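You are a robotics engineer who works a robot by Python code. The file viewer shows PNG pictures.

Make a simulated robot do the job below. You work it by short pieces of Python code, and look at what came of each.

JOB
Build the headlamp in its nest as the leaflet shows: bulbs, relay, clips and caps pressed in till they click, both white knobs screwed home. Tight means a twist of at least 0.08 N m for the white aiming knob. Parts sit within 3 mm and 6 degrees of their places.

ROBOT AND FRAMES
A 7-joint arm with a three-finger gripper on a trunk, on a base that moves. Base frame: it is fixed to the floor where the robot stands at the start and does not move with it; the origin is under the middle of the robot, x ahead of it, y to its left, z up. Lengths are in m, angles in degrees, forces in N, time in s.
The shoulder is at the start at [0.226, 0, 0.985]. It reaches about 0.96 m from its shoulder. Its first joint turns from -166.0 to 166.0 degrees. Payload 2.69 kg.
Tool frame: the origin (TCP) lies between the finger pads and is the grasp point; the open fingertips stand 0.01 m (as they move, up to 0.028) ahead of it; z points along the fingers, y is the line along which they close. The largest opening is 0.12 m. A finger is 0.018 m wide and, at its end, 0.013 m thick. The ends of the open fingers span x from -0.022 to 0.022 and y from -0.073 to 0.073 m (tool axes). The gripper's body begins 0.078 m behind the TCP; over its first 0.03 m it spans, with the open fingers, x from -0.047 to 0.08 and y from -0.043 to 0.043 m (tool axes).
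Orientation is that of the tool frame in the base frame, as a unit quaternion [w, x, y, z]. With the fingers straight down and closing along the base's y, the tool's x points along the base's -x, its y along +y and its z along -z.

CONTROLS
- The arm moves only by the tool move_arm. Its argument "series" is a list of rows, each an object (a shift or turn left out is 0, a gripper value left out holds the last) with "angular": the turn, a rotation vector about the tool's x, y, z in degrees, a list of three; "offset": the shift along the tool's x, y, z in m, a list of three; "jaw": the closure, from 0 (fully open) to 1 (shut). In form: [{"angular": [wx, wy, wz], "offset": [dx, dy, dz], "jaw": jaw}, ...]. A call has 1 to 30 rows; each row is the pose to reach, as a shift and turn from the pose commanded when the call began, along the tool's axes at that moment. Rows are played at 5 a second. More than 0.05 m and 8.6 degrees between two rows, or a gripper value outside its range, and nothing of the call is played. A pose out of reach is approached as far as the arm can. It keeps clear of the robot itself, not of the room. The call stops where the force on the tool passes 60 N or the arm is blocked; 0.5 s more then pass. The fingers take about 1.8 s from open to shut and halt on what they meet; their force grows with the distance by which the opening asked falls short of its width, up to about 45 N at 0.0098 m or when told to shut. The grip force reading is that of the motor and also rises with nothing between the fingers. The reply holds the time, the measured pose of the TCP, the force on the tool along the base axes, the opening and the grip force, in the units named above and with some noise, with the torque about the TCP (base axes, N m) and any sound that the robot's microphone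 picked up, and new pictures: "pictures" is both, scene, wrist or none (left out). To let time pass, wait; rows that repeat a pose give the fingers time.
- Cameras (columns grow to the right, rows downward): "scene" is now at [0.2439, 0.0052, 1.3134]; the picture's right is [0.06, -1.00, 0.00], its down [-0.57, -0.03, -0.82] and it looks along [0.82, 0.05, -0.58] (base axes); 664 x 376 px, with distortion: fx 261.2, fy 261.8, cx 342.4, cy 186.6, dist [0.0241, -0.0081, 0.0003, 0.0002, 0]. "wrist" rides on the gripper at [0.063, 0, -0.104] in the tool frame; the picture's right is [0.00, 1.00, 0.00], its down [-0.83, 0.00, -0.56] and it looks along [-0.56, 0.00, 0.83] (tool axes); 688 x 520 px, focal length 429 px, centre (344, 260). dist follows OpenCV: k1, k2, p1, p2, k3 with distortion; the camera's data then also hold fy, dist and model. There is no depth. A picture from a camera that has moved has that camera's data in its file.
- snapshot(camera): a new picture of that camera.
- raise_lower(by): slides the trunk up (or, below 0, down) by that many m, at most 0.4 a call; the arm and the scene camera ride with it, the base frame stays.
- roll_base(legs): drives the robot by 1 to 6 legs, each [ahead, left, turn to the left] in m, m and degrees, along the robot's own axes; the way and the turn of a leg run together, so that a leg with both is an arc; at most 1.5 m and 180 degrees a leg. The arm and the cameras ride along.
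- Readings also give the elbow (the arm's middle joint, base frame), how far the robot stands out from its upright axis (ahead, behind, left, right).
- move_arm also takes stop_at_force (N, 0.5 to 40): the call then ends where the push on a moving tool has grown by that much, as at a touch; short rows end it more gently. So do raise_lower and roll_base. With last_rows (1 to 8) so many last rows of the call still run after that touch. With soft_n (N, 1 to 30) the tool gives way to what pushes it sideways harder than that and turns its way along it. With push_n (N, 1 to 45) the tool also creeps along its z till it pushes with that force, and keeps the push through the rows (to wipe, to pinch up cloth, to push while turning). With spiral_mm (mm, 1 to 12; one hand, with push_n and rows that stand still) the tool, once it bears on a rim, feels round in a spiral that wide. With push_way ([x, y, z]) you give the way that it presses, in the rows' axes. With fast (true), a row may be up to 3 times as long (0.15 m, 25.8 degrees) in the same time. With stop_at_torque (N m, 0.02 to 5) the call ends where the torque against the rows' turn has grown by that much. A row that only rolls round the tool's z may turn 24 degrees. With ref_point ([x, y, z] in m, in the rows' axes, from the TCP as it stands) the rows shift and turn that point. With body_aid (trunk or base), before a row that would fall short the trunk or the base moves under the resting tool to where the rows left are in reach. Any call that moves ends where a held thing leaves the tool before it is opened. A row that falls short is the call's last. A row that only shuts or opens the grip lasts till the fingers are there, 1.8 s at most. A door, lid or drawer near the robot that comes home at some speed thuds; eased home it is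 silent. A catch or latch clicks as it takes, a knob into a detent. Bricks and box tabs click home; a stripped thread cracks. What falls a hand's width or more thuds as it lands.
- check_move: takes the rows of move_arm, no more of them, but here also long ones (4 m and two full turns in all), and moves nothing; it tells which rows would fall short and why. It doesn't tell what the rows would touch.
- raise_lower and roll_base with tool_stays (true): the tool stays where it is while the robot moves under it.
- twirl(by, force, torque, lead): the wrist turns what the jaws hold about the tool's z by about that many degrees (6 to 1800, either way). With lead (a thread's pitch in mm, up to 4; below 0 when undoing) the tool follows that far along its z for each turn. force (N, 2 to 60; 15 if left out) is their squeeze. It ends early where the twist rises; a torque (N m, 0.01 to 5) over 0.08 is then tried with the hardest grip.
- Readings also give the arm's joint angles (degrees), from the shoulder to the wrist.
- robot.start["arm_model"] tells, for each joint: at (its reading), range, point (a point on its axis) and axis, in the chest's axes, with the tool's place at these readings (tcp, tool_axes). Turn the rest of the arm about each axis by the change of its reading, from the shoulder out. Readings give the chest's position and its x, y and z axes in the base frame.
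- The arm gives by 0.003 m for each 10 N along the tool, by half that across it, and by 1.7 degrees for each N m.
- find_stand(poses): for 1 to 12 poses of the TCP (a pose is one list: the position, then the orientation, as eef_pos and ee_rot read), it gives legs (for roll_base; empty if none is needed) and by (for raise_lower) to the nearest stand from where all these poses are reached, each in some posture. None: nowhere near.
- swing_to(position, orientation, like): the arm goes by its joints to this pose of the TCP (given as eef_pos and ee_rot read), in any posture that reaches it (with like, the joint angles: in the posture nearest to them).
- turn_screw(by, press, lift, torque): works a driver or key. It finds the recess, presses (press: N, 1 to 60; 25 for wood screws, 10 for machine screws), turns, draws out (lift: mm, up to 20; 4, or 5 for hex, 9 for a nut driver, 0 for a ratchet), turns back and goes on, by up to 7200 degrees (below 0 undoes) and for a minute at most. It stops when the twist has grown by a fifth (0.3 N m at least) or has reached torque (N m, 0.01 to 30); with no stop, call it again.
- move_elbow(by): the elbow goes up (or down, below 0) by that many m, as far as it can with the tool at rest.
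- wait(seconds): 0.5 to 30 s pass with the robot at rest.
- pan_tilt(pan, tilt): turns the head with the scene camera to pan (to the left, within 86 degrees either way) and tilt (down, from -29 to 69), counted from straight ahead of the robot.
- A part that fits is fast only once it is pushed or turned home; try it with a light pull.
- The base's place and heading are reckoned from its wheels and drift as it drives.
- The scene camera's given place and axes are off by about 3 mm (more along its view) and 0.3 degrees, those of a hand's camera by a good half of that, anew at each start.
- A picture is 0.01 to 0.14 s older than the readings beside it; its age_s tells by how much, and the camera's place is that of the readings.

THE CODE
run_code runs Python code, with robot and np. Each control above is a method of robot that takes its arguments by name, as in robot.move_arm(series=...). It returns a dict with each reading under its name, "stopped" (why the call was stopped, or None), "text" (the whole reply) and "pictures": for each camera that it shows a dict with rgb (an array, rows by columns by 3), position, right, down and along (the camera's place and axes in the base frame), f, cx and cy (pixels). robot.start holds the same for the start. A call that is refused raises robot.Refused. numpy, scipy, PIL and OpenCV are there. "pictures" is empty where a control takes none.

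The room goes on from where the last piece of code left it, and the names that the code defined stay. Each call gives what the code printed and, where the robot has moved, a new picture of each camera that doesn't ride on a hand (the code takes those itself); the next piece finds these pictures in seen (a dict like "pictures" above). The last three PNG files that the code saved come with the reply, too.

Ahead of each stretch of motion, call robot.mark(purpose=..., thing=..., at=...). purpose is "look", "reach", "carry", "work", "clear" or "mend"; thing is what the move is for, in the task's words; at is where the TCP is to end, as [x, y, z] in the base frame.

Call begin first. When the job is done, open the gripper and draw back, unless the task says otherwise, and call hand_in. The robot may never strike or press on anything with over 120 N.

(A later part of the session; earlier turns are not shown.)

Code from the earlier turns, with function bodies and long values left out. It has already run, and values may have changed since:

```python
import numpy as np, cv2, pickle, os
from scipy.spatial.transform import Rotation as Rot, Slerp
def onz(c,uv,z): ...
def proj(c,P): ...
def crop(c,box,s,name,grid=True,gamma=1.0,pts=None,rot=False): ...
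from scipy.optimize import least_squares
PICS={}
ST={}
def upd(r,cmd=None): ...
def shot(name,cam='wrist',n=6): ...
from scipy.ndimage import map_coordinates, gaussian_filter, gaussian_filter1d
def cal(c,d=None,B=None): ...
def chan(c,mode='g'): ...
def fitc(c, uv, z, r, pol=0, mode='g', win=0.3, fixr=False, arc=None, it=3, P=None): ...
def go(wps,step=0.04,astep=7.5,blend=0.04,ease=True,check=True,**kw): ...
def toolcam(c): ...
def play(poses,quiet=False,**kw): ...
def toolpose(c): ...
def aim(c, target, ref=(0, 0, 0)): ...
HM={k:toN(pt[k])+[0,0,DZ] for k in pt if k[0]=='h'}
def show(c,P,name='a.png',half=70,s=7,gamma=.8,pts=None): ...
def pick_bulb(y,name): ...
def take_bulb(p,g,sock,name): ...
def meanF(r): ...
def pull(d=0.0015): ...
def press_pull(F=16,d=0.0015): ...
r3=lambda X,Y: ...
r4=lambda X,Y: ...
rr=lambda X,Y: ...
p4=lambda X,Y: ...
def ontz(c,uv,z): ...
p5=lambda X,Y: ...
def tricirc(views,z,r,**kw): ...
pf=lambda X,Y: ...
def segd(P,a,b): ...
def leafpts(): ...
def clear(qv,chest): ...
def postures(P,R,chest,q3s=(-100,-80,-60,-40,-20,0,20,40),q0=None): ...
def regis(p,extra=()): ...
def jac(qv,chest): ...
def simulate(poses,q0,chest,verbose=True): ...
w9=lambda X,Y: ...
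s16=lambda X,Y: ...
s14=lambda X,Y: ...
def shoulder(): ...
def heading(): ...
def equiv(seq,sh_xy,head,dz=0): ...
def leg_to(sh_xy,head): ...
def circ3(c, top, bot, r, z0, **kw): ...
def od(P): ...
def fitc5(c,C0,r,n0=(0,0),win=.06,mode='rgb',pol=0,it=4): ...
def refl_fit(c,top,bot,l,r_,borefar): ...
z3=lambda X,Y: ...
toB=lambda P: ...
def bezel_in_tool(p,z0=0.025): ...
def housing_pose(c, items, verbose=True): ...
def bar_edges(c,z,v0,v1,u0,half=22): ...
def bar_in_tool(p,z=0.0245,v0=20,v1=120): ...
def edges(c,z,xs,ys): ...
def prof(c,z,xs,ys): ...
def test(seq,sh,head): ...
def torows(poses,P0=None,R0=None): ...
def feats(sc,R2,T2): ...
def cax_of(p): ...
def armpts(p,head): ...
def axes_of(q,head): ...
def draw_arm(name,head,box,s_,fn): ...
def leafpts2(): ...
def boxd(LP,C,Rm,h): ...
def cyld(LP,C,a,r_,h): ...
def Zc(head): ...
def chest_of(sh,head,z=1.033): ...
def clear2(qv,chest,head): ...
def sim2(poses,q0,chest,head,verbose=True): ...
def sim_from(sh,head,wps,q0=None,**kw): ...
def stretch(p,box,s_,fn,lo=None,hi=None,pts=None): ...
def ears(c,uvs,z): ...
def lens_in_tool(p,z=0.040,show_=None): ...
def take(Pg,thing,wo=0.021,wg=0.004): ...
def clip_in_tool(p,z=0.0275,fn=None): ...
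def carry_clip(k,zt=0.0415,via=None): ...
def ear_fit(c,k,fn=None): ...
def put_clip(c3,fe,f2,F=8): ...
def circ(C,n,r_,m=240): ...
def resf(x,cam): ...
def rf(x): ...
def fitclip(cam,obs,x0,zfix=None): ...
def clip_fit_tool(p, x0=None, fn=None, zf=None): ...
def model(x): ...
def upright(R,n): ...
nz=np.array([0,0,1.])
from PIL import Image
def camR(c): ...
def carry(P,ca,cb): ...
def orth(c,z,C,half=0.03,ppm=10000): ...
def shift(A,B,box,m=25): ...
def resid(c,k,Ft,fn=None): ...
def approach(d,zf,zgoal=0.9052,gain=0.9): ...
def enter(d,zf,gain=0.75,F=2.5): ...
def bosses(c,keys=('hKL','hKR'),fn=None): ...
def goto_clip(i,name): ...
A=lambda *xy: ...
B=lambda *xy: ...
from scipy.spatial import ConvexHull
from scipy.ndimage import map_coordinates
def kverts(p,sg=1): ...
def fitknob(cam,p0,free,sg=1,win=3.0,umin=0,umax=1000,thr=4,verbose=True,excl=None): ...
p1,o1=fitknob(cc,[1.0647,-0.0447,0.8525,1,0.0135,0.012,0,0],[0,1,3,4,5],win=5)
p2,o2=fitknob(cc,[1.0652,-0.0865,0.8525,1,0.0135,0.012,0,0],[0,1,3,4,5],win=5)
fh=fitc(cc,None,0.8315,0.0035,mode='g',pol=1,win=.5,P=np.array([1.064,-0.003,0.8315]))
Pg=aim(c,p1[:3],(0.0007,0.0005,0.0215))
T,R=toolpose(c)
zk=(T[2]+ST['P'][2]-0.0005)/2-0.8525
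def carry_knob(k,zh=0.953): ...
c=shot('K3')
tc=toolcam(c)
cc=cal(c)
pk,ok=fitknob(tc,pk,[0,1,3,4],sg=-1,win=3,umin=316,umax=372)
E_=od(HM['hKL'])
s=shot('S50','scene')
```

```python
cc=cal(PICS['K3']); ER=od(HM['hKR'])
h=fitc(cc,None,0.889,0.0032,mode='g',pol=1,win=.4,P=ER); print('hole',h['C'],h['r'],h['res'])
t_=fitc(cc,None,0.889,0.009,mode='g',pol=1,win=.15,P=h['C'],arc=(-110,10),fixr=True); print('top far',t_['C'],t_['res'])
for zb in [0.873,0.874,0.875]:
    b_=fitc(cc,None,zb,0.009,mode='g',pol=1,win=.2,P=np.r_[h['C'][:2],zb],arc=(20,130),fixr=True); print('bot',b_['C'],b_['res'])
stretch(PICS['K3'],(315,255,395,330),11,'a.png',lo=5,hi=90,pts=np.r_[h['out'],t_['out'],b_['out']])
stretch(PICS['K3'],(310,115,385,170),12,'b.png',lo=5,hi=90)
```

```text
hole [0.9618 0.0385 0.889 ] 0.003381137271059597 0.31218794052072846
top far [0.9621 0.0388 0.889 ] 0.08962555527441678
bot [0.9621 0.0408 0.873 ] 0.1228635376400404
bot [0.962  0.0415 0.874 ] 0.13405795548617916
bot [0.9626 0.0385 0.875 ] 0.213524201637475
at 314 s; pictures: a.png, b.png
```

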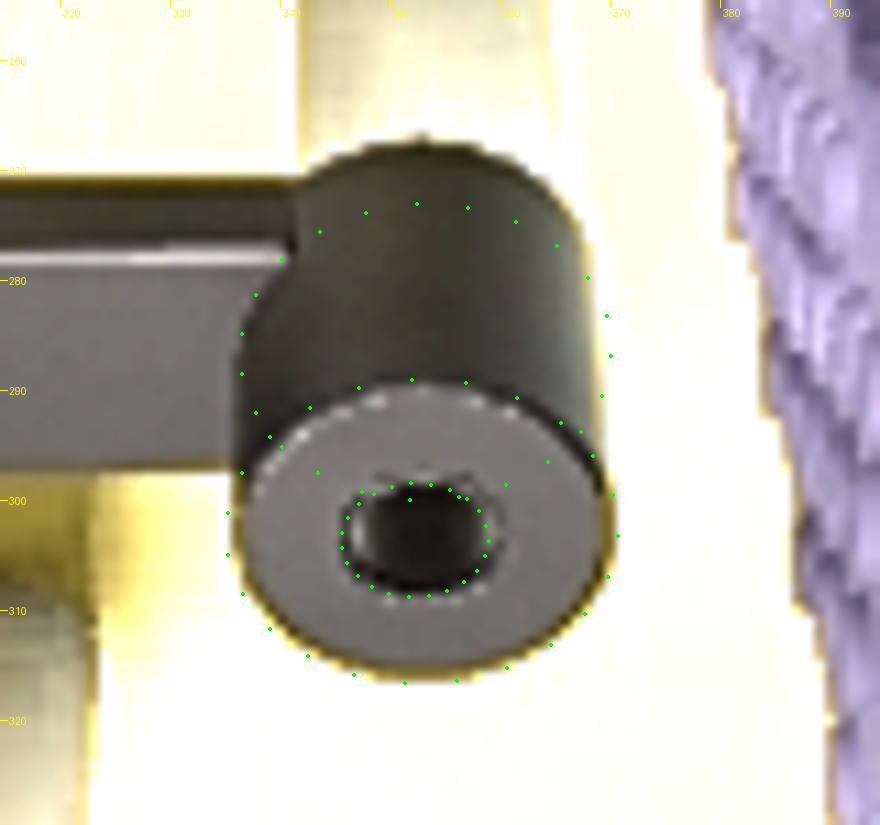

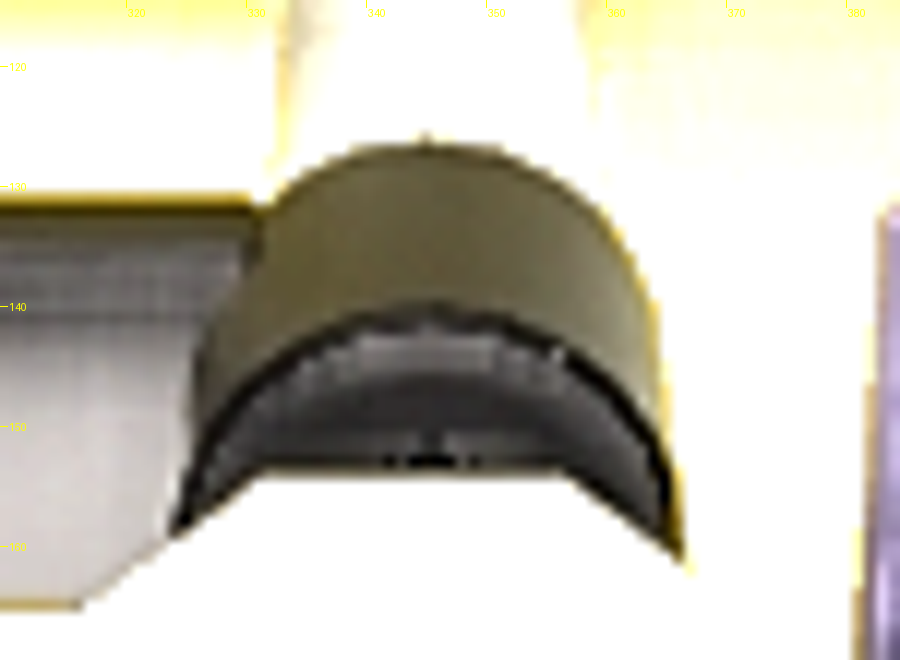

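```python
def fitcyl(cam,p0,free,keep,pol=1,win=3.0,thr=5,mode='g',verbose=True,sg=1):
    # p: x,y,ztop,r,h ; silhouette fit. pol=+1: brighter outside
    p=np.array(p0,float); g=cam['rgb'].astype(float).mean(2) if mode=='g' else chan(cam,mode)
    def hull(pp):
        a=np.linspace(0,2*np.pi,180,endpoint=False); V=np.c_[pp[3]*np.cos(a),pp[3]*np.sin(a),0*a]+pp[:3]
        U=proj(cam,np.r_[V,V-[0,0,sg*pp[4]]]); H=ConvexHull(U); return U[H.vertices],H.equations
    for it in range(4):
        W,eq=hull(p); Wc=np.r_[W,W[:1]]; sl=np.r_[0,np.cumsum(np.linalg.norm(np.diff(Wc,axis=0),axis=1))]; obs=[]
        for s in np.arange(0,sl[-1],1.5):
            q=np.array([np.interp(s,sl,Wc[:,0]),np.interp(s,sl,Wc[:,1])])
            if not keep(q-W.mean(0),q): continue
            n=eq[(eq[:,:2]@q+eq[:,2]).argmax(),:2]; k=np.arange(-win,win+.01,.1); Q=q+k[:,None]*n
            pr=gaussian_filter1d(map_coordinates(g,[Q[:,1],Q[:,0]],order=1),5); dd=pol*np.gradient(pr,.1); m=dd.argmax()
            if 2<m<len(k)-3 and dd[m]>thr: obs.append(Q[m])
        obs=np.array(obs)
        def res(y):
            pp=p.copy(); pp[free]+=y*1e-3; _,e=hull(pp); return (obs@e[:,:2].T+e[:,2]).max(1)
        s_=least_squares(res,np.zeros(len(free)),loss='soft_l1',f_scale=.3,diff_step=None,x_scale=1.0,jac='3-point'); p[free]+=s_.x*1e-3; win=max(win*.6,1.3)
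    if verbose: print('cyl',p.round(5),'rms',np.sqrt((s_.fun**2).mean()).round(2),len(obs))
    return p,obs
pR,oR=fitcyl(cc,[0.962,0.0387,0.8888,0.0088,0.019],[0,1,3,4],lambda d,q:not(d[0]<-9 and q[1]<299))
pL,oL=fitcyl(cc,[0.9577,0.1132,0.8888,pR[3],pR[4]],[0,1],lambda d,q:q[1]<157 and d[0]>-12,win=4)
pL2,_=fitcyl(cc,pL,[0,1,3],lambda d,q:(q[1]<157 and d[0]>-12) or (d[0]<-15 and 143<q[1]<156))
T,R=toolpose(PICS['K3']); tipk=T+R@(pk[:3]+[0,0,0.033]); print('tip',tipk,'offset',((pL[:2]-tipk[:2])*1000).round(2),'L-R',pL[:2]-pR[:2],od(HM['hKL'])-ER)
stretch(PICS['K3'],(315,255,395,330),11,'a.png',lo=5,hi=190,pts=np.r_[oR,proj(cc,circ(pR[:3],nz,0.0034,20))])
stretch(PICS['K3'],(310,115,385,170),12,'b.png',lo=5,hi=120,pts=np.r_[oL,proj(cc,circ(pL[:3],nz,0.0034,20)),proj(cc,circ(pL[:3],nz,pL[3],40))])
```

```text
cyl [0.9622 0.0385 0.8888 0.0088 0.0194] rms 0.13 72
cyl [0.9576 0.1134 0.8888 0.0088 0.0194] rms 0.15 37
cyl [0.9577 0.1134 0.8888 0.0087 0.0194] rms 0.16 44
tip [0.957  0.1151 0.899 ] offset [ 0.6 -1.7] L-R [-0.0046  0.0749] [-0.0046  0.075  -0.    ]
at 314 s; pictures: a.png, b.png
```

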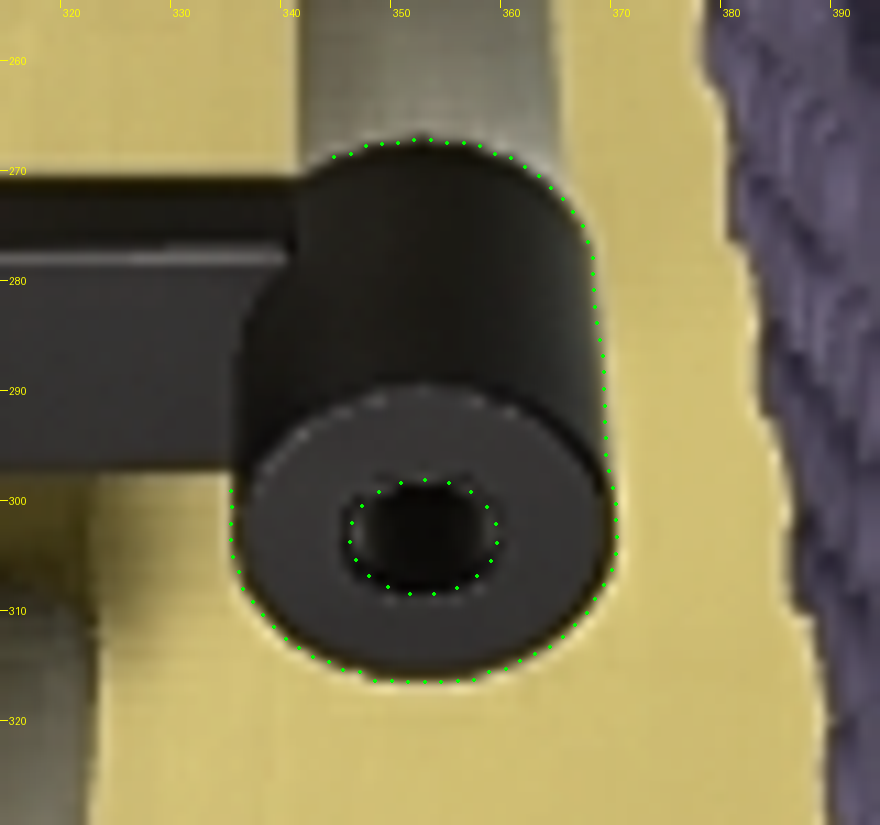

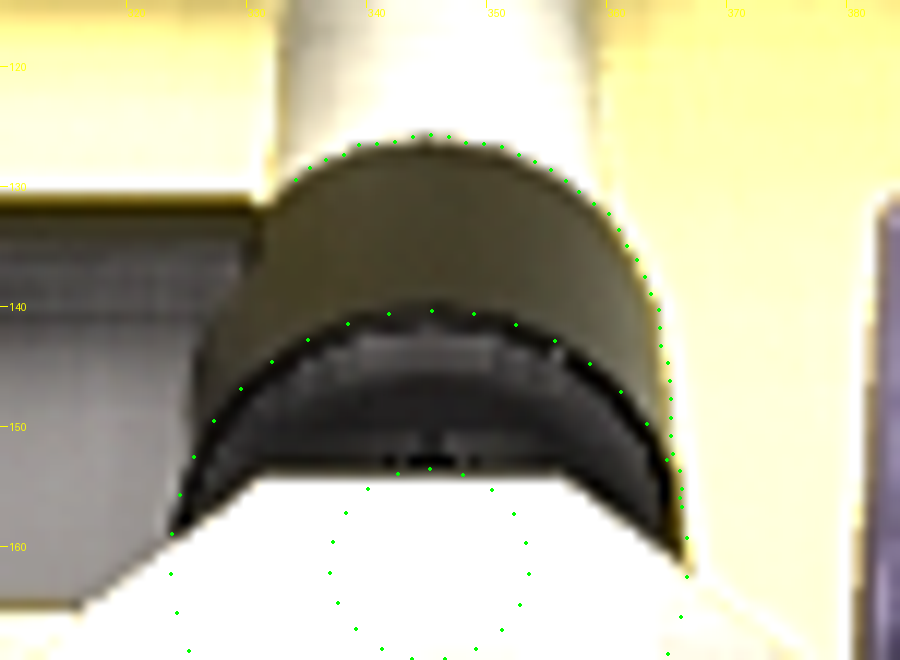

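```python
def kres(c,k,pk,fn=None,ref=None):
    cc_=cal(c); E_=od(HM[k]); T,R=toolpose(c)
    p,o=fitcyl(cc_,[E_[0]-0.0004,E_[1]-0.0005,0.8888,0.0088,0.0194],[0,1],lambda d,q:q[1]<153 and d[0]>-12 and d[1]<0,win=5)
    tip=T+R@(pk[:3]+[0,0,0.033]); d=p[:2]-tip[:2]
    print('offset mm',(d*1000).round(2),'tip above',round((tip[2]-0.8888)*1000,1))
    if ref:
        Er=od(HM[ref]); pr,_=fitcyl(cc_,[*(p[:2]+(Er-E_)[:2]),0.8888,0.0088,0.0194],[0,1],lambda d,q:d[0]>-8 or d[1]>8,verbose=False); print('base err mm',((p[:2]-pr[:2])-(E_-Er)[:2]).round(4)*1000)
    if fn: show(cc_,p[:3]+[0,0,0.003],fn,half=45,s=9,pts=o)
    return d,tip[2]
d,zt=kres(PICS['K3'],'hKL',pk,ref='hKR')
robot.mark(purpose='work',thing='white aiming knob',at=[0.9575,0.112,0.932])
r=approach(d,zt,zgoal=0.8925,gain=0.85)
c=shot('K4'); d,zt=kres(c,'hKL',pk,'a.png',ref='hKR')
```

```text
cyl [0.9576 0.1134 0.8888 0.0088 0.0194] rms 0.17 34
offset mm [ 0.61 -1.66] tip above 10.2
base err mm [-0.  -0.1]
t 314.8 P [0.9579, 0.1127, 0.9479] ypr [-90.1  -0.2  -0.1] F [1.1, 0.9, 0.9] T [0.03, 0.02, 0.0] w 0.0263 g 36.1 q [74.0, 107.1, -78.3, 111.5, -69.6, 94.2, -71.2]  
   > joints allow a turn about the tool's z of: [70.0, -100.0]
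cyl [0.9568 0.1137 0.8888 0.0088 0.0194] rms 0.14 34
offset mm [ 0.27 -0.03] tip above 3.2
base err mm [ 0.1 -0.1]
at 315 s; pictures: scene, a.png
```

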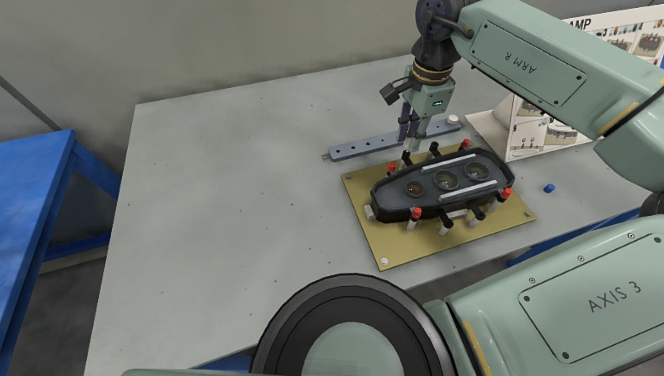

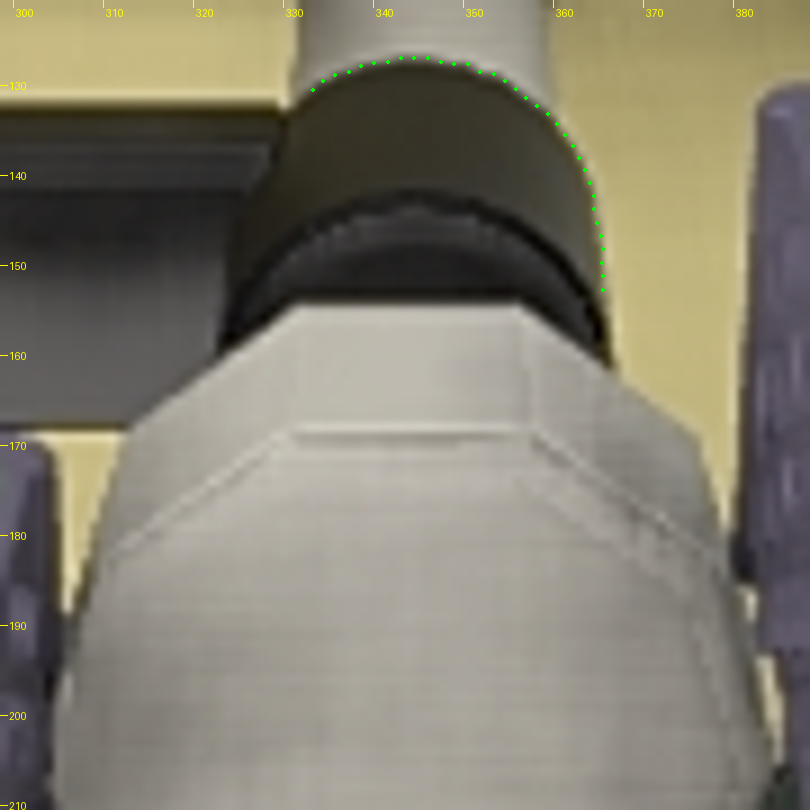

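```python
P0=ST['cP'].copy()
r=play([(P0+[0.0002,0,z],ST['cR'],None) for z in [-0.0015,-0.003,-0.0045,-0.006,-0.0075,-0.009,-0.011,-0.013,-0.015,-0.016]],stop_at_force=3.2); print((ST['cP']-P0).round(4))
c=shot('K5'); d,zt=kres(c,'hKL',pk,'a.png',ref='hKR'); fitknob(toolcam(c),pk,[0,1,3,4],sg=-1,win=3,umin=316,umax=372); print('collar gap mm',round((zt+0.012-0.8888)*1000,1))
```

```text
t 316.4 P [0.957, 0.1137, 0.9423] ypr [-90.1  -0.2  -0.1] F [0.5, 0.4, 0.9] T [0.02, 0.04, 0.05] w 0.0263 g 36.5 q [74.0, 106.7, -78.8, 111.7, -70.1, 93.8, -71.1] STOP: stopped in row 5: the force on the tool changed by as much as was asked; the commanded pose now lies on the row's line, as far along as the tool got
   > joints allow a turn about the tool's z of: [80.0, -100.0]
   > stopped in row 5: the force on the tool changed by as much as was asked; the commanded pose now lies on the row's line, as far along as the tool got
[ 0.0002  0.     -0.0042]
cyl [0.958  0.1124 0.8888 0.0088 0.0194] rms 0.11 32
offset mm [-0.04  0.21] tip above -2.3
base err mm [ 0.3 -0.5]
knob [0.0005 0.0004 0.0219] psi 89.7 R 0.01328 h 0.0123 tilt [0. 0.] rms 0.21 70
collar gap mm 9.7
at 316 s; pictures: scene, a.png
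```

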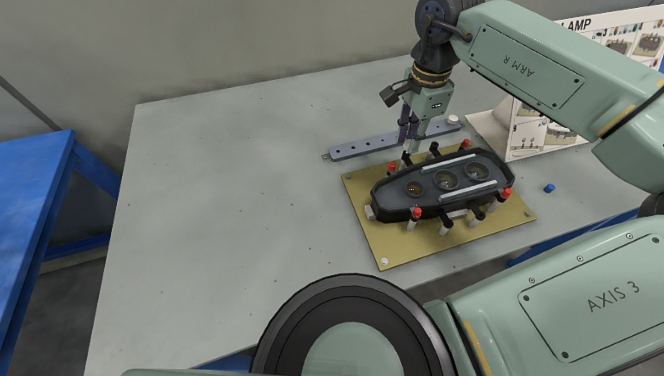

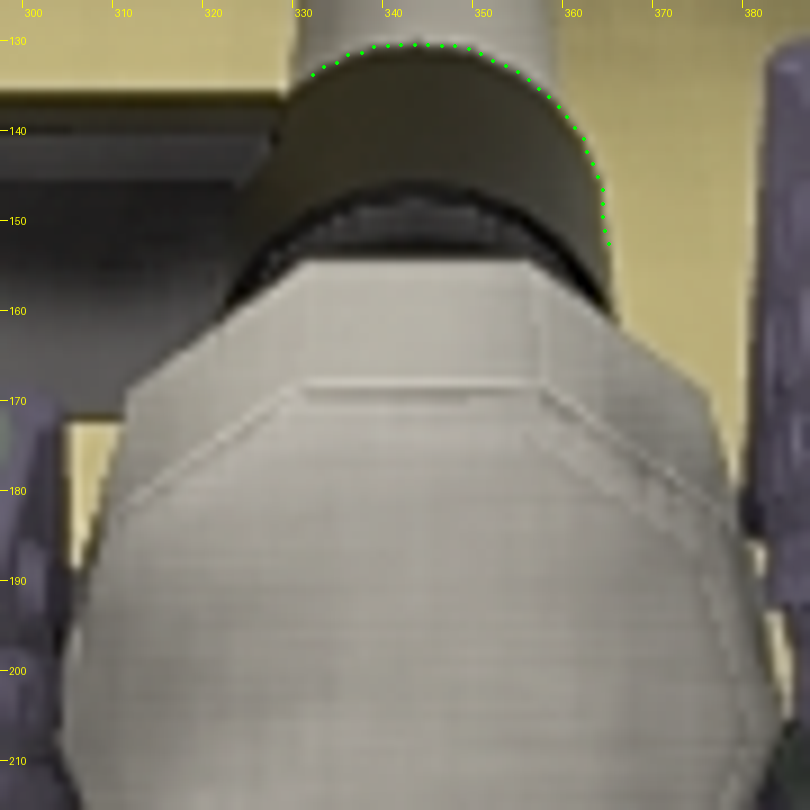

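```python
P0=ST['cP'].copy()
r=play([(P0+[0,0.0001,z],ST['cR'],None) for z in [-0.001,-0.002,-0.003,-0.0045,-0.006,-0.008,-0.010]],stop_at_force=5); print((ST['cP']-P0).round(4))
c=shot('K6'); d,zt=kres(c,'hKL',pk,'a.png',ref='hKR'); fitknob(toolcam(c),pk,[0,1,3,4],sg=-1,win=3,umin=316,umax=372); print('collar gap mm',round((zt+0.012-0.8888)*1000,1))
```

```text
t 318.4 P [0.9588, 0.1131, 0.9357] ypr [-90.1  -0.2  -0. ] F [-0.1, 0.5, 0.2] T [-0.01, -0.02, 0.0] w 0.0263 g 36.2 q [73.9, 106.3, -79.4, 112.0, -70.7, 93.3, -70.9] STOP: stopped in row 7: the force on the tool changed by as much as was asked; the commanded pose now lies on the row's line, as far along as the tool got
   > joints allow a turn about the tool's z of: [80.0, -100.0]
   > stopped in row 7: the force on the tool changed by as much as was asked; the commanded pose now lies on the row's line, as far along as the tool got
[ 0.      0.0001 -0.0066]
cyl [0.959  0.1134 0.8888 0.0088 0.0194] rms 0.12 28
offset mm [ 0.04 -0.62] tip above -7.5
base err mm [ 0.4 -0.2]
knob [0.0005 0.0004 0.0219] psi 90.0 R 0.01327 h 0.0123 tilt [0. 0.] rms 0.22 69
collar gap mm 4.5
at 318 s; pictures: scene, a.png
```

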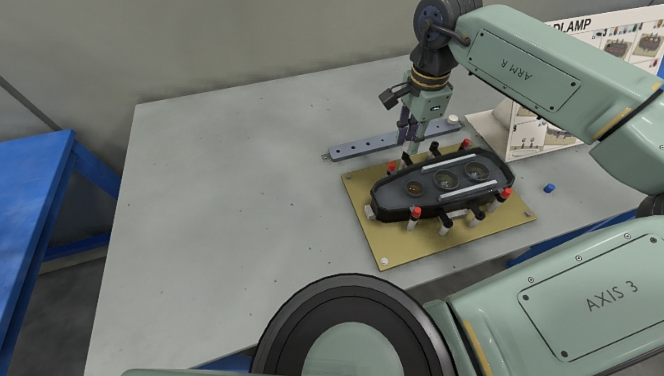

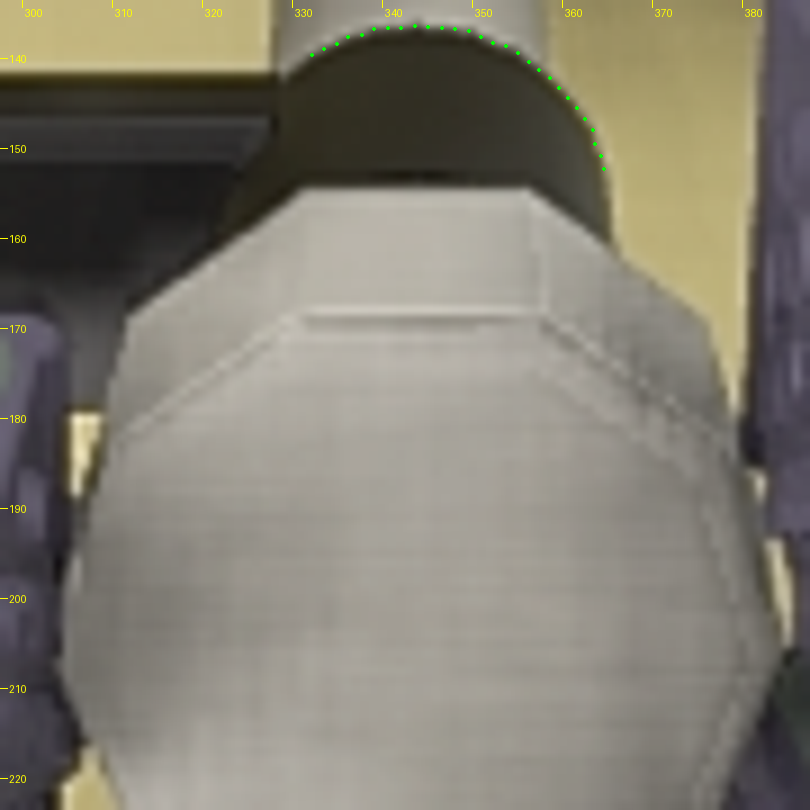

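```python
robot.mark(purpose='work',thing='white aiming knob',at=[float(ST['P'][0]),float(ST['P'][1]),0.932])
cP0=ST['cP'].copy()
r=robot.twirl(by=540,force=15,torque=0.12,lead=2); print(r['text']); upd(r); print(ST['cP'],cP0)
c=shot('K7'); Image.fromarray(c['rgb']).save('b.png')
```

```text
t: 365.9
eef_pos: [0.96, 0.1143, 0.9347]
ee_rot: [0.005, 0.963, 0.271, 0.006]
force: [1.3, 1.2, 0.4]
mean force: [0.16, -0.09, -0.1]
ft_torque: [0.0, 0.0, 0.0]
gripper_width: 0.0387
grasp_force: 0.1
joint angles: [72.7, 100.0, -75.3, 112.9, -75.6, 98.8, -10.0]
elbow: [0.6145, 0.0171, 1.103]
trunk travel left (down, up): [-0.61, 0.003]
robot x, y, heading: [0.3914, 0.455, -21.6]
stands out: [0.71, 0.306, 0.306, 0.397]
chest position: [0.5116, 0.4082, 1.032]
chest axes: [[0.9321, -0.3622, 0.0], [0.3622, 0.9321, 0.0], [0.0, 0.0, 1.0]]
head pan, tilt: [3.4, 55.0]
fingers rolled: 540.0
strokes: 6
[0.96   0.1143 0.9347] [0.9586 0.1119 0.9357]
at 366 s; pictures: scene, b.png
```

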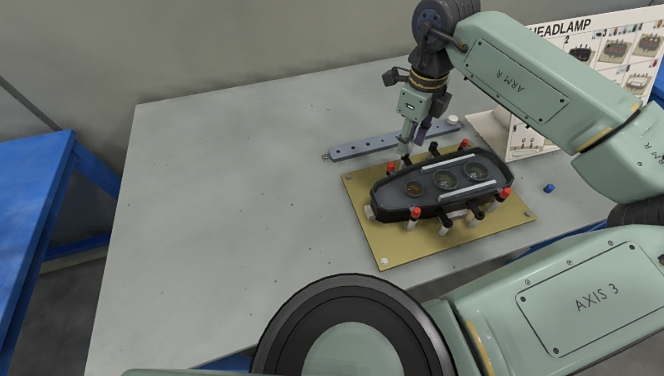

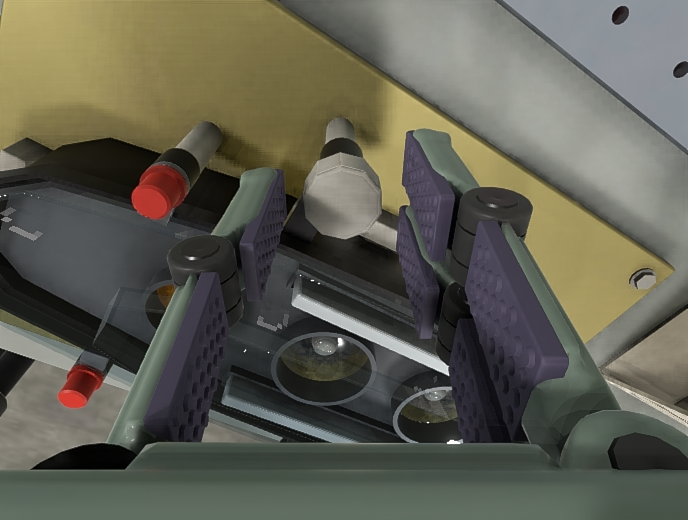

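```python
c=PICS['K7']; tc=toolcam(c); T,R=toolpose(c); print(T)
best=None
for psi in [0,9,18,27]:
    try:
        p,o=fitknob(tc,[0.001,0.0,0.023,psi,0.01326,0.0123,0,0],[0,1,2,3],sg=-1,win=5)
    except Exception as e: print(e)
def gapfit(c,k,psis=(0,9,18,27),fn=None,z0=0.023):
    tc=toolcam(c); T,R=toolpose(c); E_=od(HM[k]); Et=R.T@(E_-T)
    best=None
    for psi in psis:
        p,o=fitknob(tc,[Et[0],Et[1],z0,psi,0.01326,0.0123,0,0],[0,1,2,3],sg=-1,win=5,verbose=False)
        if best is None or len(o)>len(best[1]): best=(p,o)
    p,o=best
    b,ob=fitcyl(tc,[p[0],p[1],Et[2],0.0088,0.0194],[1,2],lambda d,q:d[1]<-8 and abs(d[0])<13,win=6,sg=-1,verbose=False)
    print('knob in tool',p[:4].round(5),len(o),'boss',b[:3].round(5),'kin boss z',Et[2].round(4),'top-boss (size)',round((b[2]-p[2])*1000,2))
    if fn: show(tc,p[:3]+[0,0,0.008],fn,half=65,s=7,pts=np.r_[o,ob])
    return p,b
p,b=gapfit(c,'hKL',fn='a.png')
for nm in ['K4','K5','K6']:
    tc_=toolcam(PICS[nm]); T_,R_=toolpose(PICS[nm]); Et=R_.T@(od(HM['hKL'])-T_)
    bb,ob=fitcyl(tc_,[pk[0],pk[1],Et[2],0.0088,0.0194],[1,2],lambda d,q:d[1]<-8 and abs(d[0])<13,win=6,sg=-1,verbose=False); print(nm,round((bb[2]-pk[2])*1000,2))
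```

```text
[0.9606 0.1147 0.9356]
knob [ 0.     -0.0003  0.024 ] psi -3.9 R 0.01326 h 0.0123 tilt [0. 0.] rms 0.35 134
knob [ 0.     -0.0003  0.024 ] psi -3.9 R 0.01326 h 0.0123 tilt [0. 0.] rms 0.35 134
knob [ 0.     -0.0003  0.024 ] psi 32.1 R 0.01326 h 0.0123 tilt [0. 0.] rms 0.35 134
knob [ 0.     -0.0003  0.024 ] psi 32.1 R 0.01326 h 0.0123 tilt [0. 0.] rms 0.35 134
Traceback (most recent call last):
  File "code196", line 18, in <module>
    p,b=gapfit(c,'hKL',fn='a.png')
        ~~~~~~^^^^^^^^^^^^^^^^^^^^
  File "code196", line 14, in gapfit
    b,ob=fitcyl(tc,[p[0],p[1],Et[2],0.0088,0.0194],[1,2],lambda d,q:d[1]<-8 and abs(d[0])<13,win=6,sg=-1,verbose=False)
         ~~~~~~^^^^^^^^^^^^^^^^^^^^^^^^^^^^^^^^^^^^^^^^^^^^^^^^^^^^^^^^^^^^^^^^^^^^^^^^^^^^^^^^^^^^^^^^^^^^^^^^^^^^^^^^
  File "code191", line 18, in fitcyl
    s_=least_squares(res,np.zeros(len(free)),loss='soft_l1',f_scale=.3,diff_step=None,x_scale=1.0,jac='3-point'); p[free]+=s_.x*1e-3; win=max(win*.6,1.3)
  File "code191", line 17, in res
    pp=p.copy(); pp[free]+=y*1e-3; _,e=hull(pp); return (obs@e[:,:2].T+e[:,2]).max(1)
                                                         ~~~^~~~~~~~~~
ValueError: matmul: Input operand 1 has a mismatch in its core dimension 0, with gufunc signature (n?,k),(k,m?)->(n?,m?) (size 2 is different from 0)
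at 366 s; pictures: none, as the robot has not moved
```

```python
c=PICS['K7']; tc=toolcam(c); T,R=toolpose(c); Et=R.T@(od(HM['hKL'])-T); print(Et)
p,o=fitknob(tc,[0.0,0.0,0.023,-4,0.01326,0.0123,0,0],[0,1,2,3],sg=-1,win=4)
show(tc,p[:3]+[0,0,0.012],'a.png',half=65,s=7,pts=np.r_[o,proj(tc,circ(np.r_[p[:2],Et[2]+0.0194],nz,0.0088,40))])
```

```text
[-0.0027 -0.0015  0.0467]
knob [ 0.     -0.0003  0.024 ] psi -4.0 R 0.01326 h 0.0123 tilt [0. 0.] rms 0.35 134
at 366 s; pictures: a.png
```

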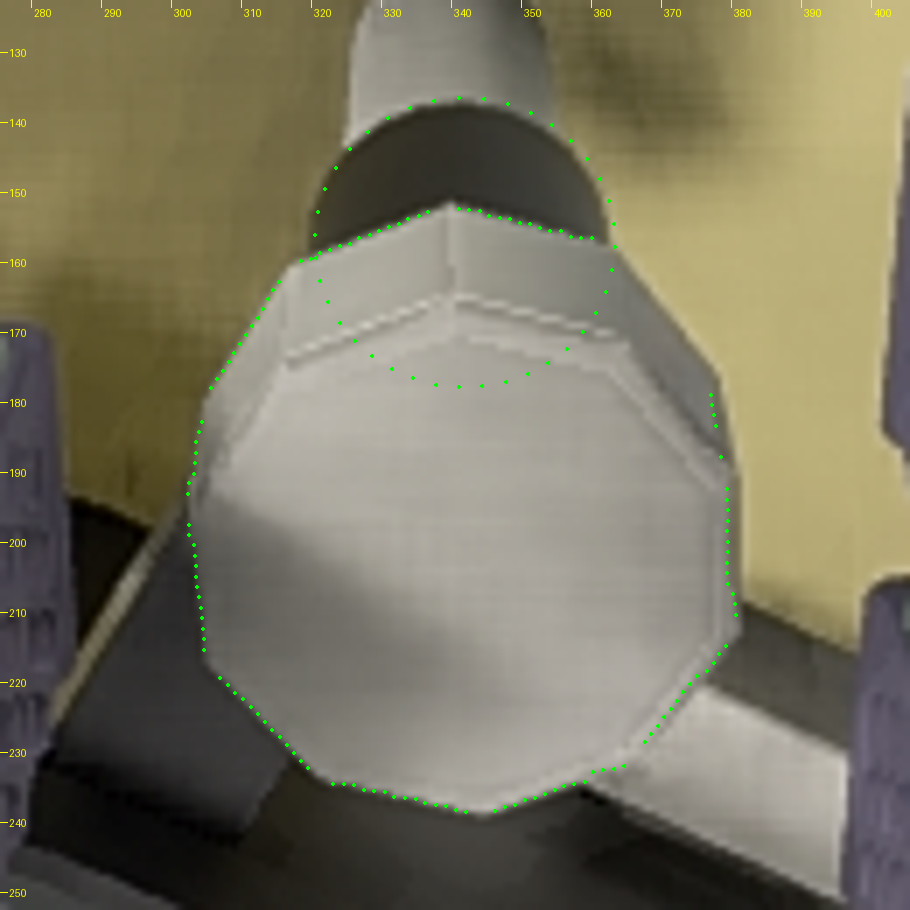

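```python
def gapfit(c,psi,excl=None,z0=0.023,fn=None,umin=0,umax=1000,free=[0,1,2,3]):
    tc=toolcam(c)
    p,o=fitknob(tc,[0.0003,0.0,z0,psi,0.01326,0.0123,0,0],free,sg=-1,win=4,verbose=False,excl=excl,umin=umin,umax=umax)
    u0=proj(tc,p[:3])[0][0]
    b,ob=fitcyl(tc,[p[0],p[1],p[2]+0.0235,0.0088,0.0194],[1,2],lambda d,q:d[1]<-8 and abs(d[0])<13,win=5,sg=-1,verbose=False)
    print('knob in tool',p[:4].round(5),len(o),'boss',b[:3].round(5),len(ob),'top over boss mm',round((b[2]-p[2])*1000,2))
    if fn: show(tc,p[:3]+[0,0,0.008],fn,half=65,s=7,pts=np.r_[o,ob])
    return p,b
gapfit(PICS['K7'],-4,excl=lambda q:q[0]>360 and q[1]<214,fn='a.png')
gapfit(PICS['K6'],90,z0=0.0219,umin=316,umax=372,free=[0,1,3]);
gapfit(PICS['K6'],90,z0=0.0219,umin=316,umax=372);
```

```text
knob in tool [ 0.0003 -0.0002  0.0234 -3.484 ] 115 boss [ 0.0003 -0.0007  0.045 ] 19 top over boss mm 21.62
knob in tool [ 0.0005  0.0004  0.0219 89.9409] 69 boss [0.0005 0.0005 0.0455] 19 top over boss mm 23.57
knob in tool [ 0.0005  0.0004  0.0217 89.9779] 69 boss [0.0005 0.0005 0.0453] 19 top over boss mm 23.52
at 366 s; pictures: a.png
```

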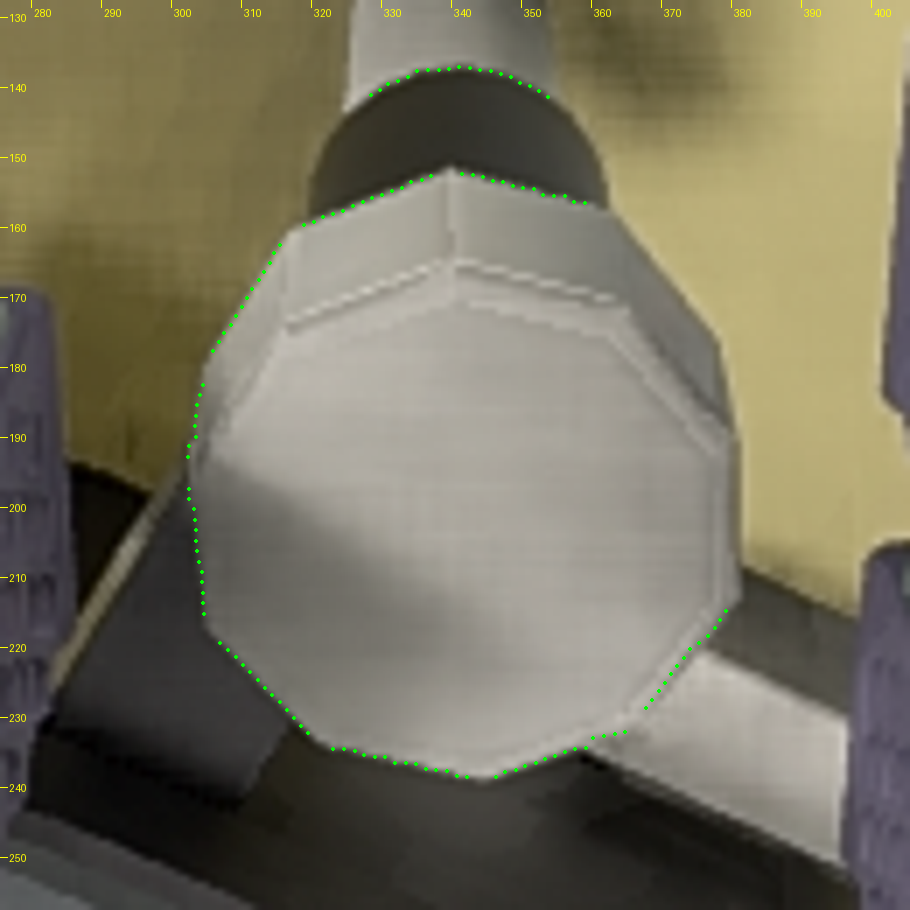

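```python
r=robot.twirl(by=720,force=15,torque=0.12,lead=1.25); print(r['text']); upd(r)
c=shot('K8'); Image.fromarray(c['rgb']).save('b.png')
```

```text
t: 415.3
eef_pos: [0.9586, 0.1131, 0.9346]
ee_rot: [0.002, 0.964, 0.266, 0.007]
force: [-0.2, 0.9, -0.3]
mean force: [-0.06, -0.01, -0.07]
ft_torque: [0.0, 0.01, -0.02]
gripper_width: 0.0393
grasp_force: 0.0
joint angles: [72.6, 98.5, -74.7, 113.0, -76.4, 99.8, -9.4]
elbow: [0.6142, 0.0175, 1.0951]
trunk travel left (down, up): [-0.608, 0.005]
robot x, y, heading: [0.3914, 0.455, -21.6]
stands out: [0.711, 0.306, 0.306, 0.397]
chest position: [0.5116, 0.4082, 1.0324]
chest axes: [[0.9321, -0.3622, 0.0], [0.3622, 0.9321, 0.0], [0.0, 0.0, 1.0]]
head pan, tilt: [3.4, 55.0]
fingers rolled: 720.0
strokes: 6
at 415 s; pictures: scene, b.png
```

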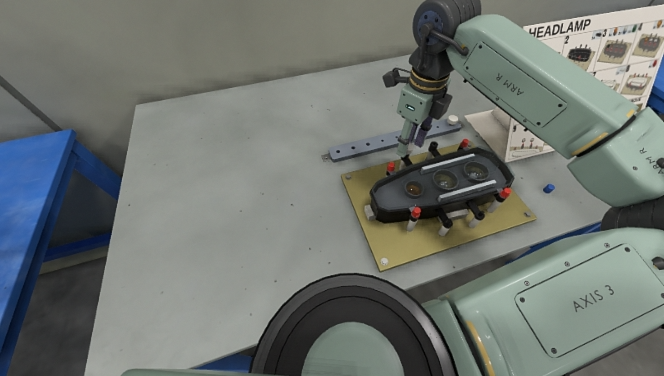

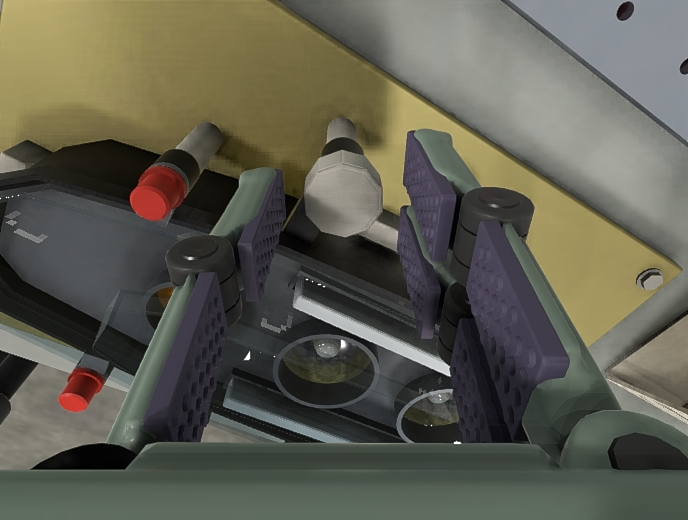

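```python
gapfit(PICS['K8'],-4,excl=lambda q:q[0]>360 and q[1]<214,fn='a.png');
A_=PICS['K7']['rgb'][105:255,285:405]; B_=PICS['K8']['rgb'][105:255,285:405]
Image.fromarray(np.hstack([A_,B_])).resize((1440,900),Image.BICUBIC).save('b.png')
```

```text
knob in tool [ 0.0011  0.      0.0234 -2.1796] 113 boss [ 0.0011 -0.0002  0.0429] 18 top over boss mm 19.5
at 415 s; pictures: a.png, b.png
```

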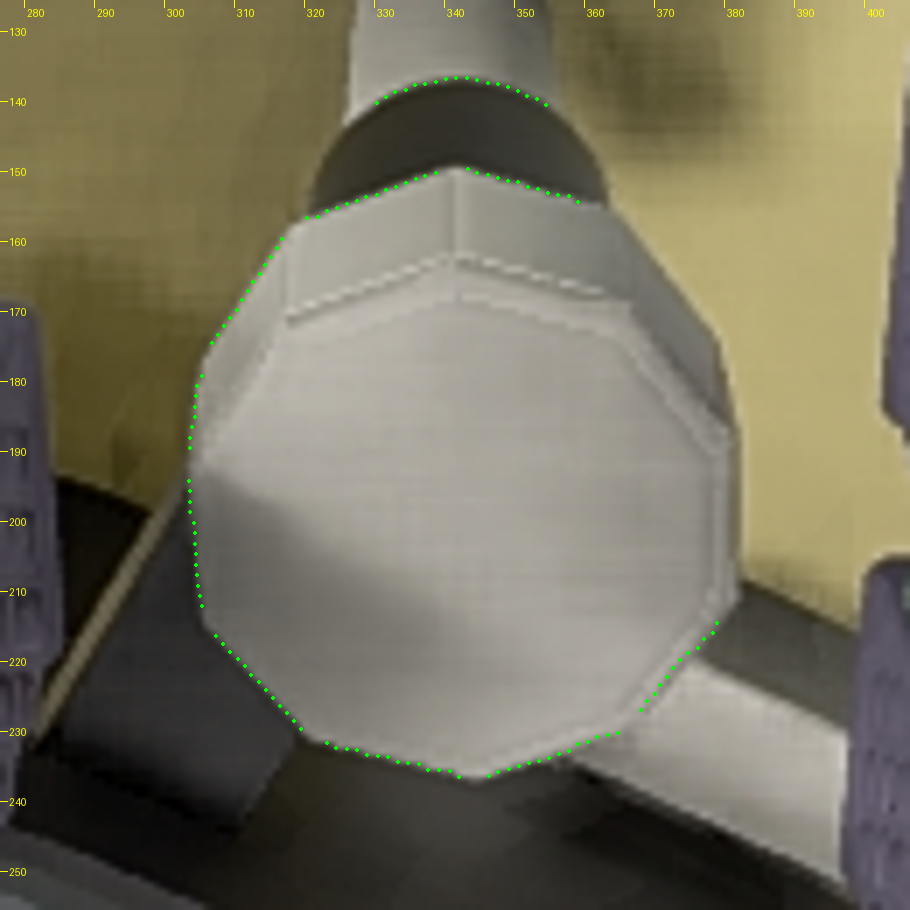

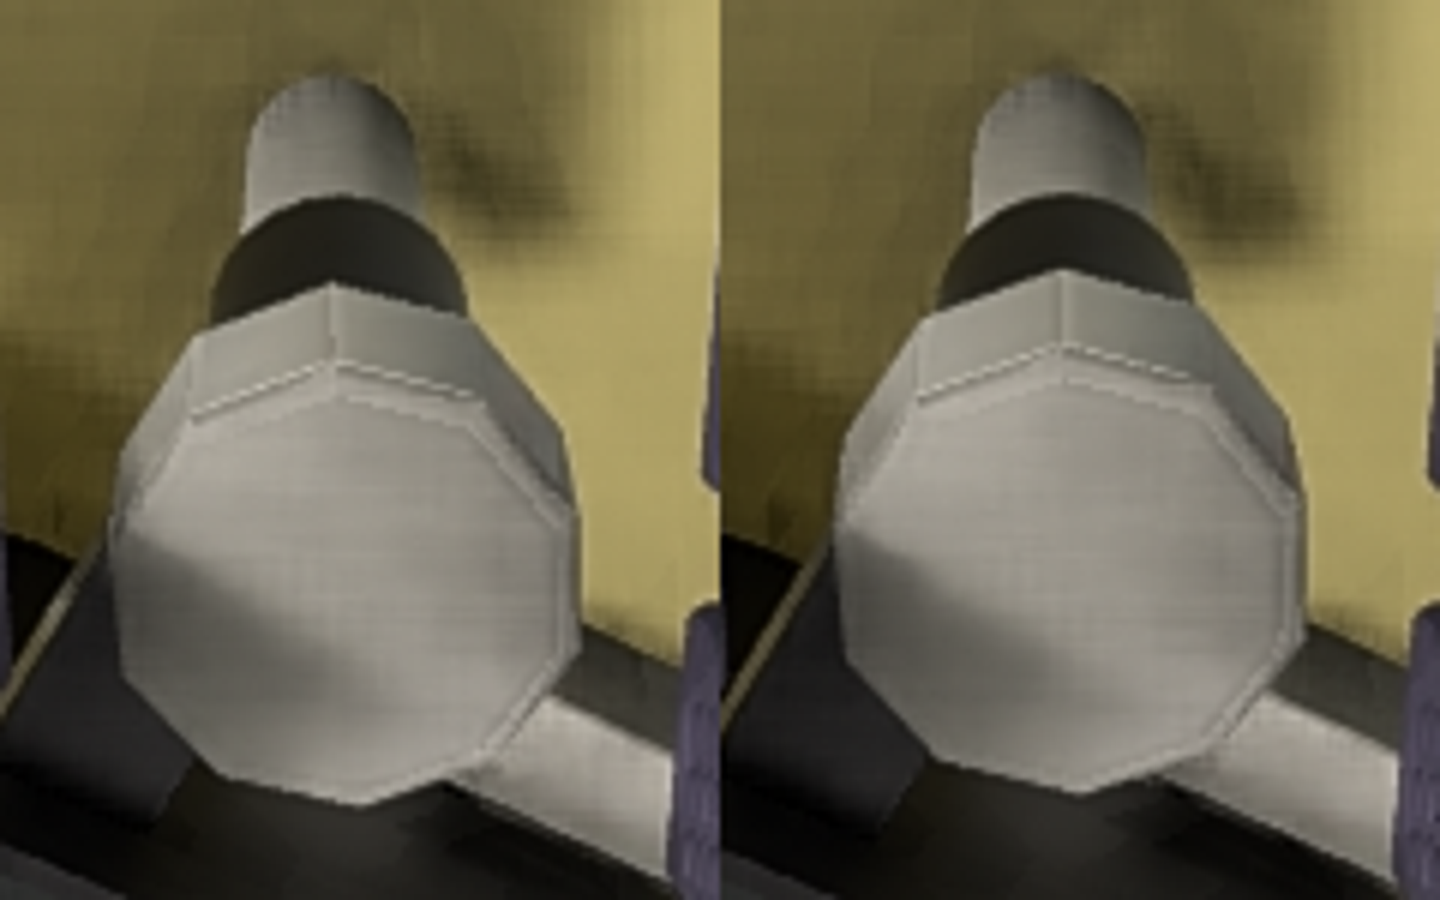

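```python
r=robot.twirl(by=600,force=15,torque=0.12,lead=1.0); print(r['text']); upd(r)
c=shot('K9'); Image.fromarray(c['rgb']).save('b.png')
```

```text
t: 440.1
eef_pos: [0.9581, 0.1126, 0.9342]
ee_rot: [0.01, 0.752, 0.659, 0.003]
force: [-0.2, 1.1, 0.1]
mean force: [-0.17, -0.36, 0.06]
ft_torque: [0.02, 0.02, 0.03]
gripper_width: 0.0383
grasp_force: 0.2
joint angles: [68.7, 86.9, -66.7, 113.4, -84.3, 111.8, -58.8]
elbow: [0.6385, 0.0118, 1.03]
trunk travel left (down, up): [-0.61, 0.003]
robot x, y, heading: [0.3914, 0.455, -21.6]
stands out: [0.698, 0.306, 0.306, 0.397]
chest position: [0.5116, 0.4083, 1.0328]
chest axes: [[0.9321, -0.3622, 0.0], [0.3622, 0.9321, 0.0], [0.0, 0.0, 1.0]]
head pan, tilt: [3.4, 55.0]
fingers rolled: 173.0
strokes: 4
stopped: the twist at the wrist rose to the torque asked for
at 440 s; pictures: scene, b.png
```

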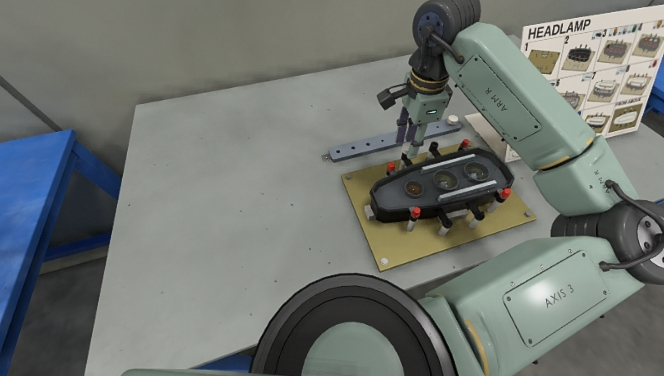

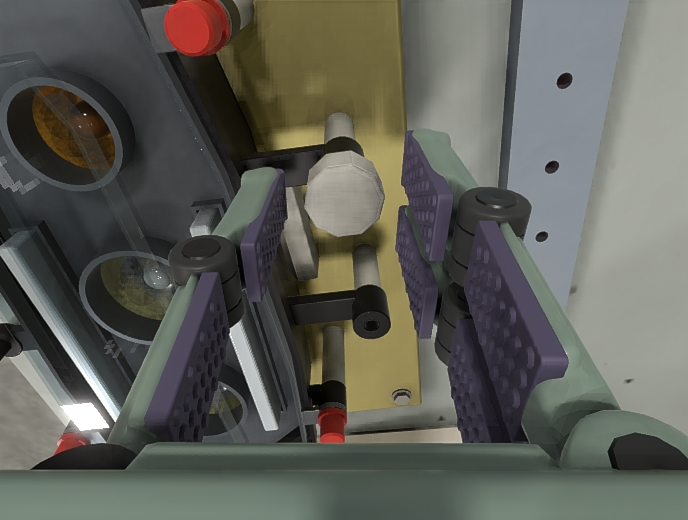

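```python
gapfit(PICS['K9'],10,excl=lambda q:q[0]>360 and q[1]<214);
am=robot.start['arm_model']; 
J=am['joints'] if isinstance(am,dict) and 'joints' in am else am
print(am)
cc=cal(PICS['K1'])
for uv in [(61,320),(66,319),(395,324)]: print(uv,onz(cc,uv,0.819))
cc=cal(PICS['D14'])
for uv in [(299,304),(563,308)]: print(uv,onz(cc,uv,0.819))
s=shot('S51','scene'); crop(s,(370,0,560,190),5,'a.png')
print(ST['P'],ST['R'])
```

```text
knob in tool [0.0011 0.0003 0.0234 9.6062] 107 boss [ 0.0011 -0.0003  0.0439] 19 top over boss mm 20.49
{'at': [19.72, 123.76, -47.95, 101.87, -43.18, 115.16, -73.36], 'range': [[-164.0, 164.0], [-66.0, 124.0], [-147.0, 147.0], [2.0, 147.0], [-164.0, 164.0], [-115.0, 115.0], [-172.0, 172.0]], 'point': [[0.1, 0.0, 0.1], [0.1, 0.0, 0.0], [0.1845, -0.0303, 0.06], [0.3782, -0.0719, 0.2197], [0.3747, 0.024, 0.2925], [0.3114, 0.2357, 0.398], [0.3113, 0.2361, 0.328]], 'axis': [[0.0, 0.0, -1.0], [-0.3374, -0.9414, 0.0], [0.7826, -0.2805, 0.5557], [-0.6144, -0.4913, 0.6173], [-0.2587, 0.8646, 0.4307], [-0.9581, -0.2865, -0.0003], [-0.0015, 0.0059, -1.0]], 'slides': [False, False, False, False, False, False, False], 'tcp': [0.3111, 0.2371, 0.1626], 'tool_axes': [[-1.0, -0.0001, 0.0015], [-0.0001, 1.0, 0.0059], [-0.0015, 0.0059, -1.0]]}
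(61, 320) [ 0.8998 -0.1516  0.819 ]
(66, 319) [ 0.903  -0.1508  0.819 ]
(395, 324) [ 1.0934 -0.1532  0.819 ]
(299, 304) [ 0.9062 -0.151   0.819 ]
(563, 308) [ 1.0951 -0.1545  0.819 ]
[0.9581 0.1126 0.9342] [[ 0.1313  0.9912  0.0177]
 [ 0.9913 -0.1311 -0.0111]
 [-0.0087  0.019  -0.9998]]
at 440 s; pictures: a.png
```

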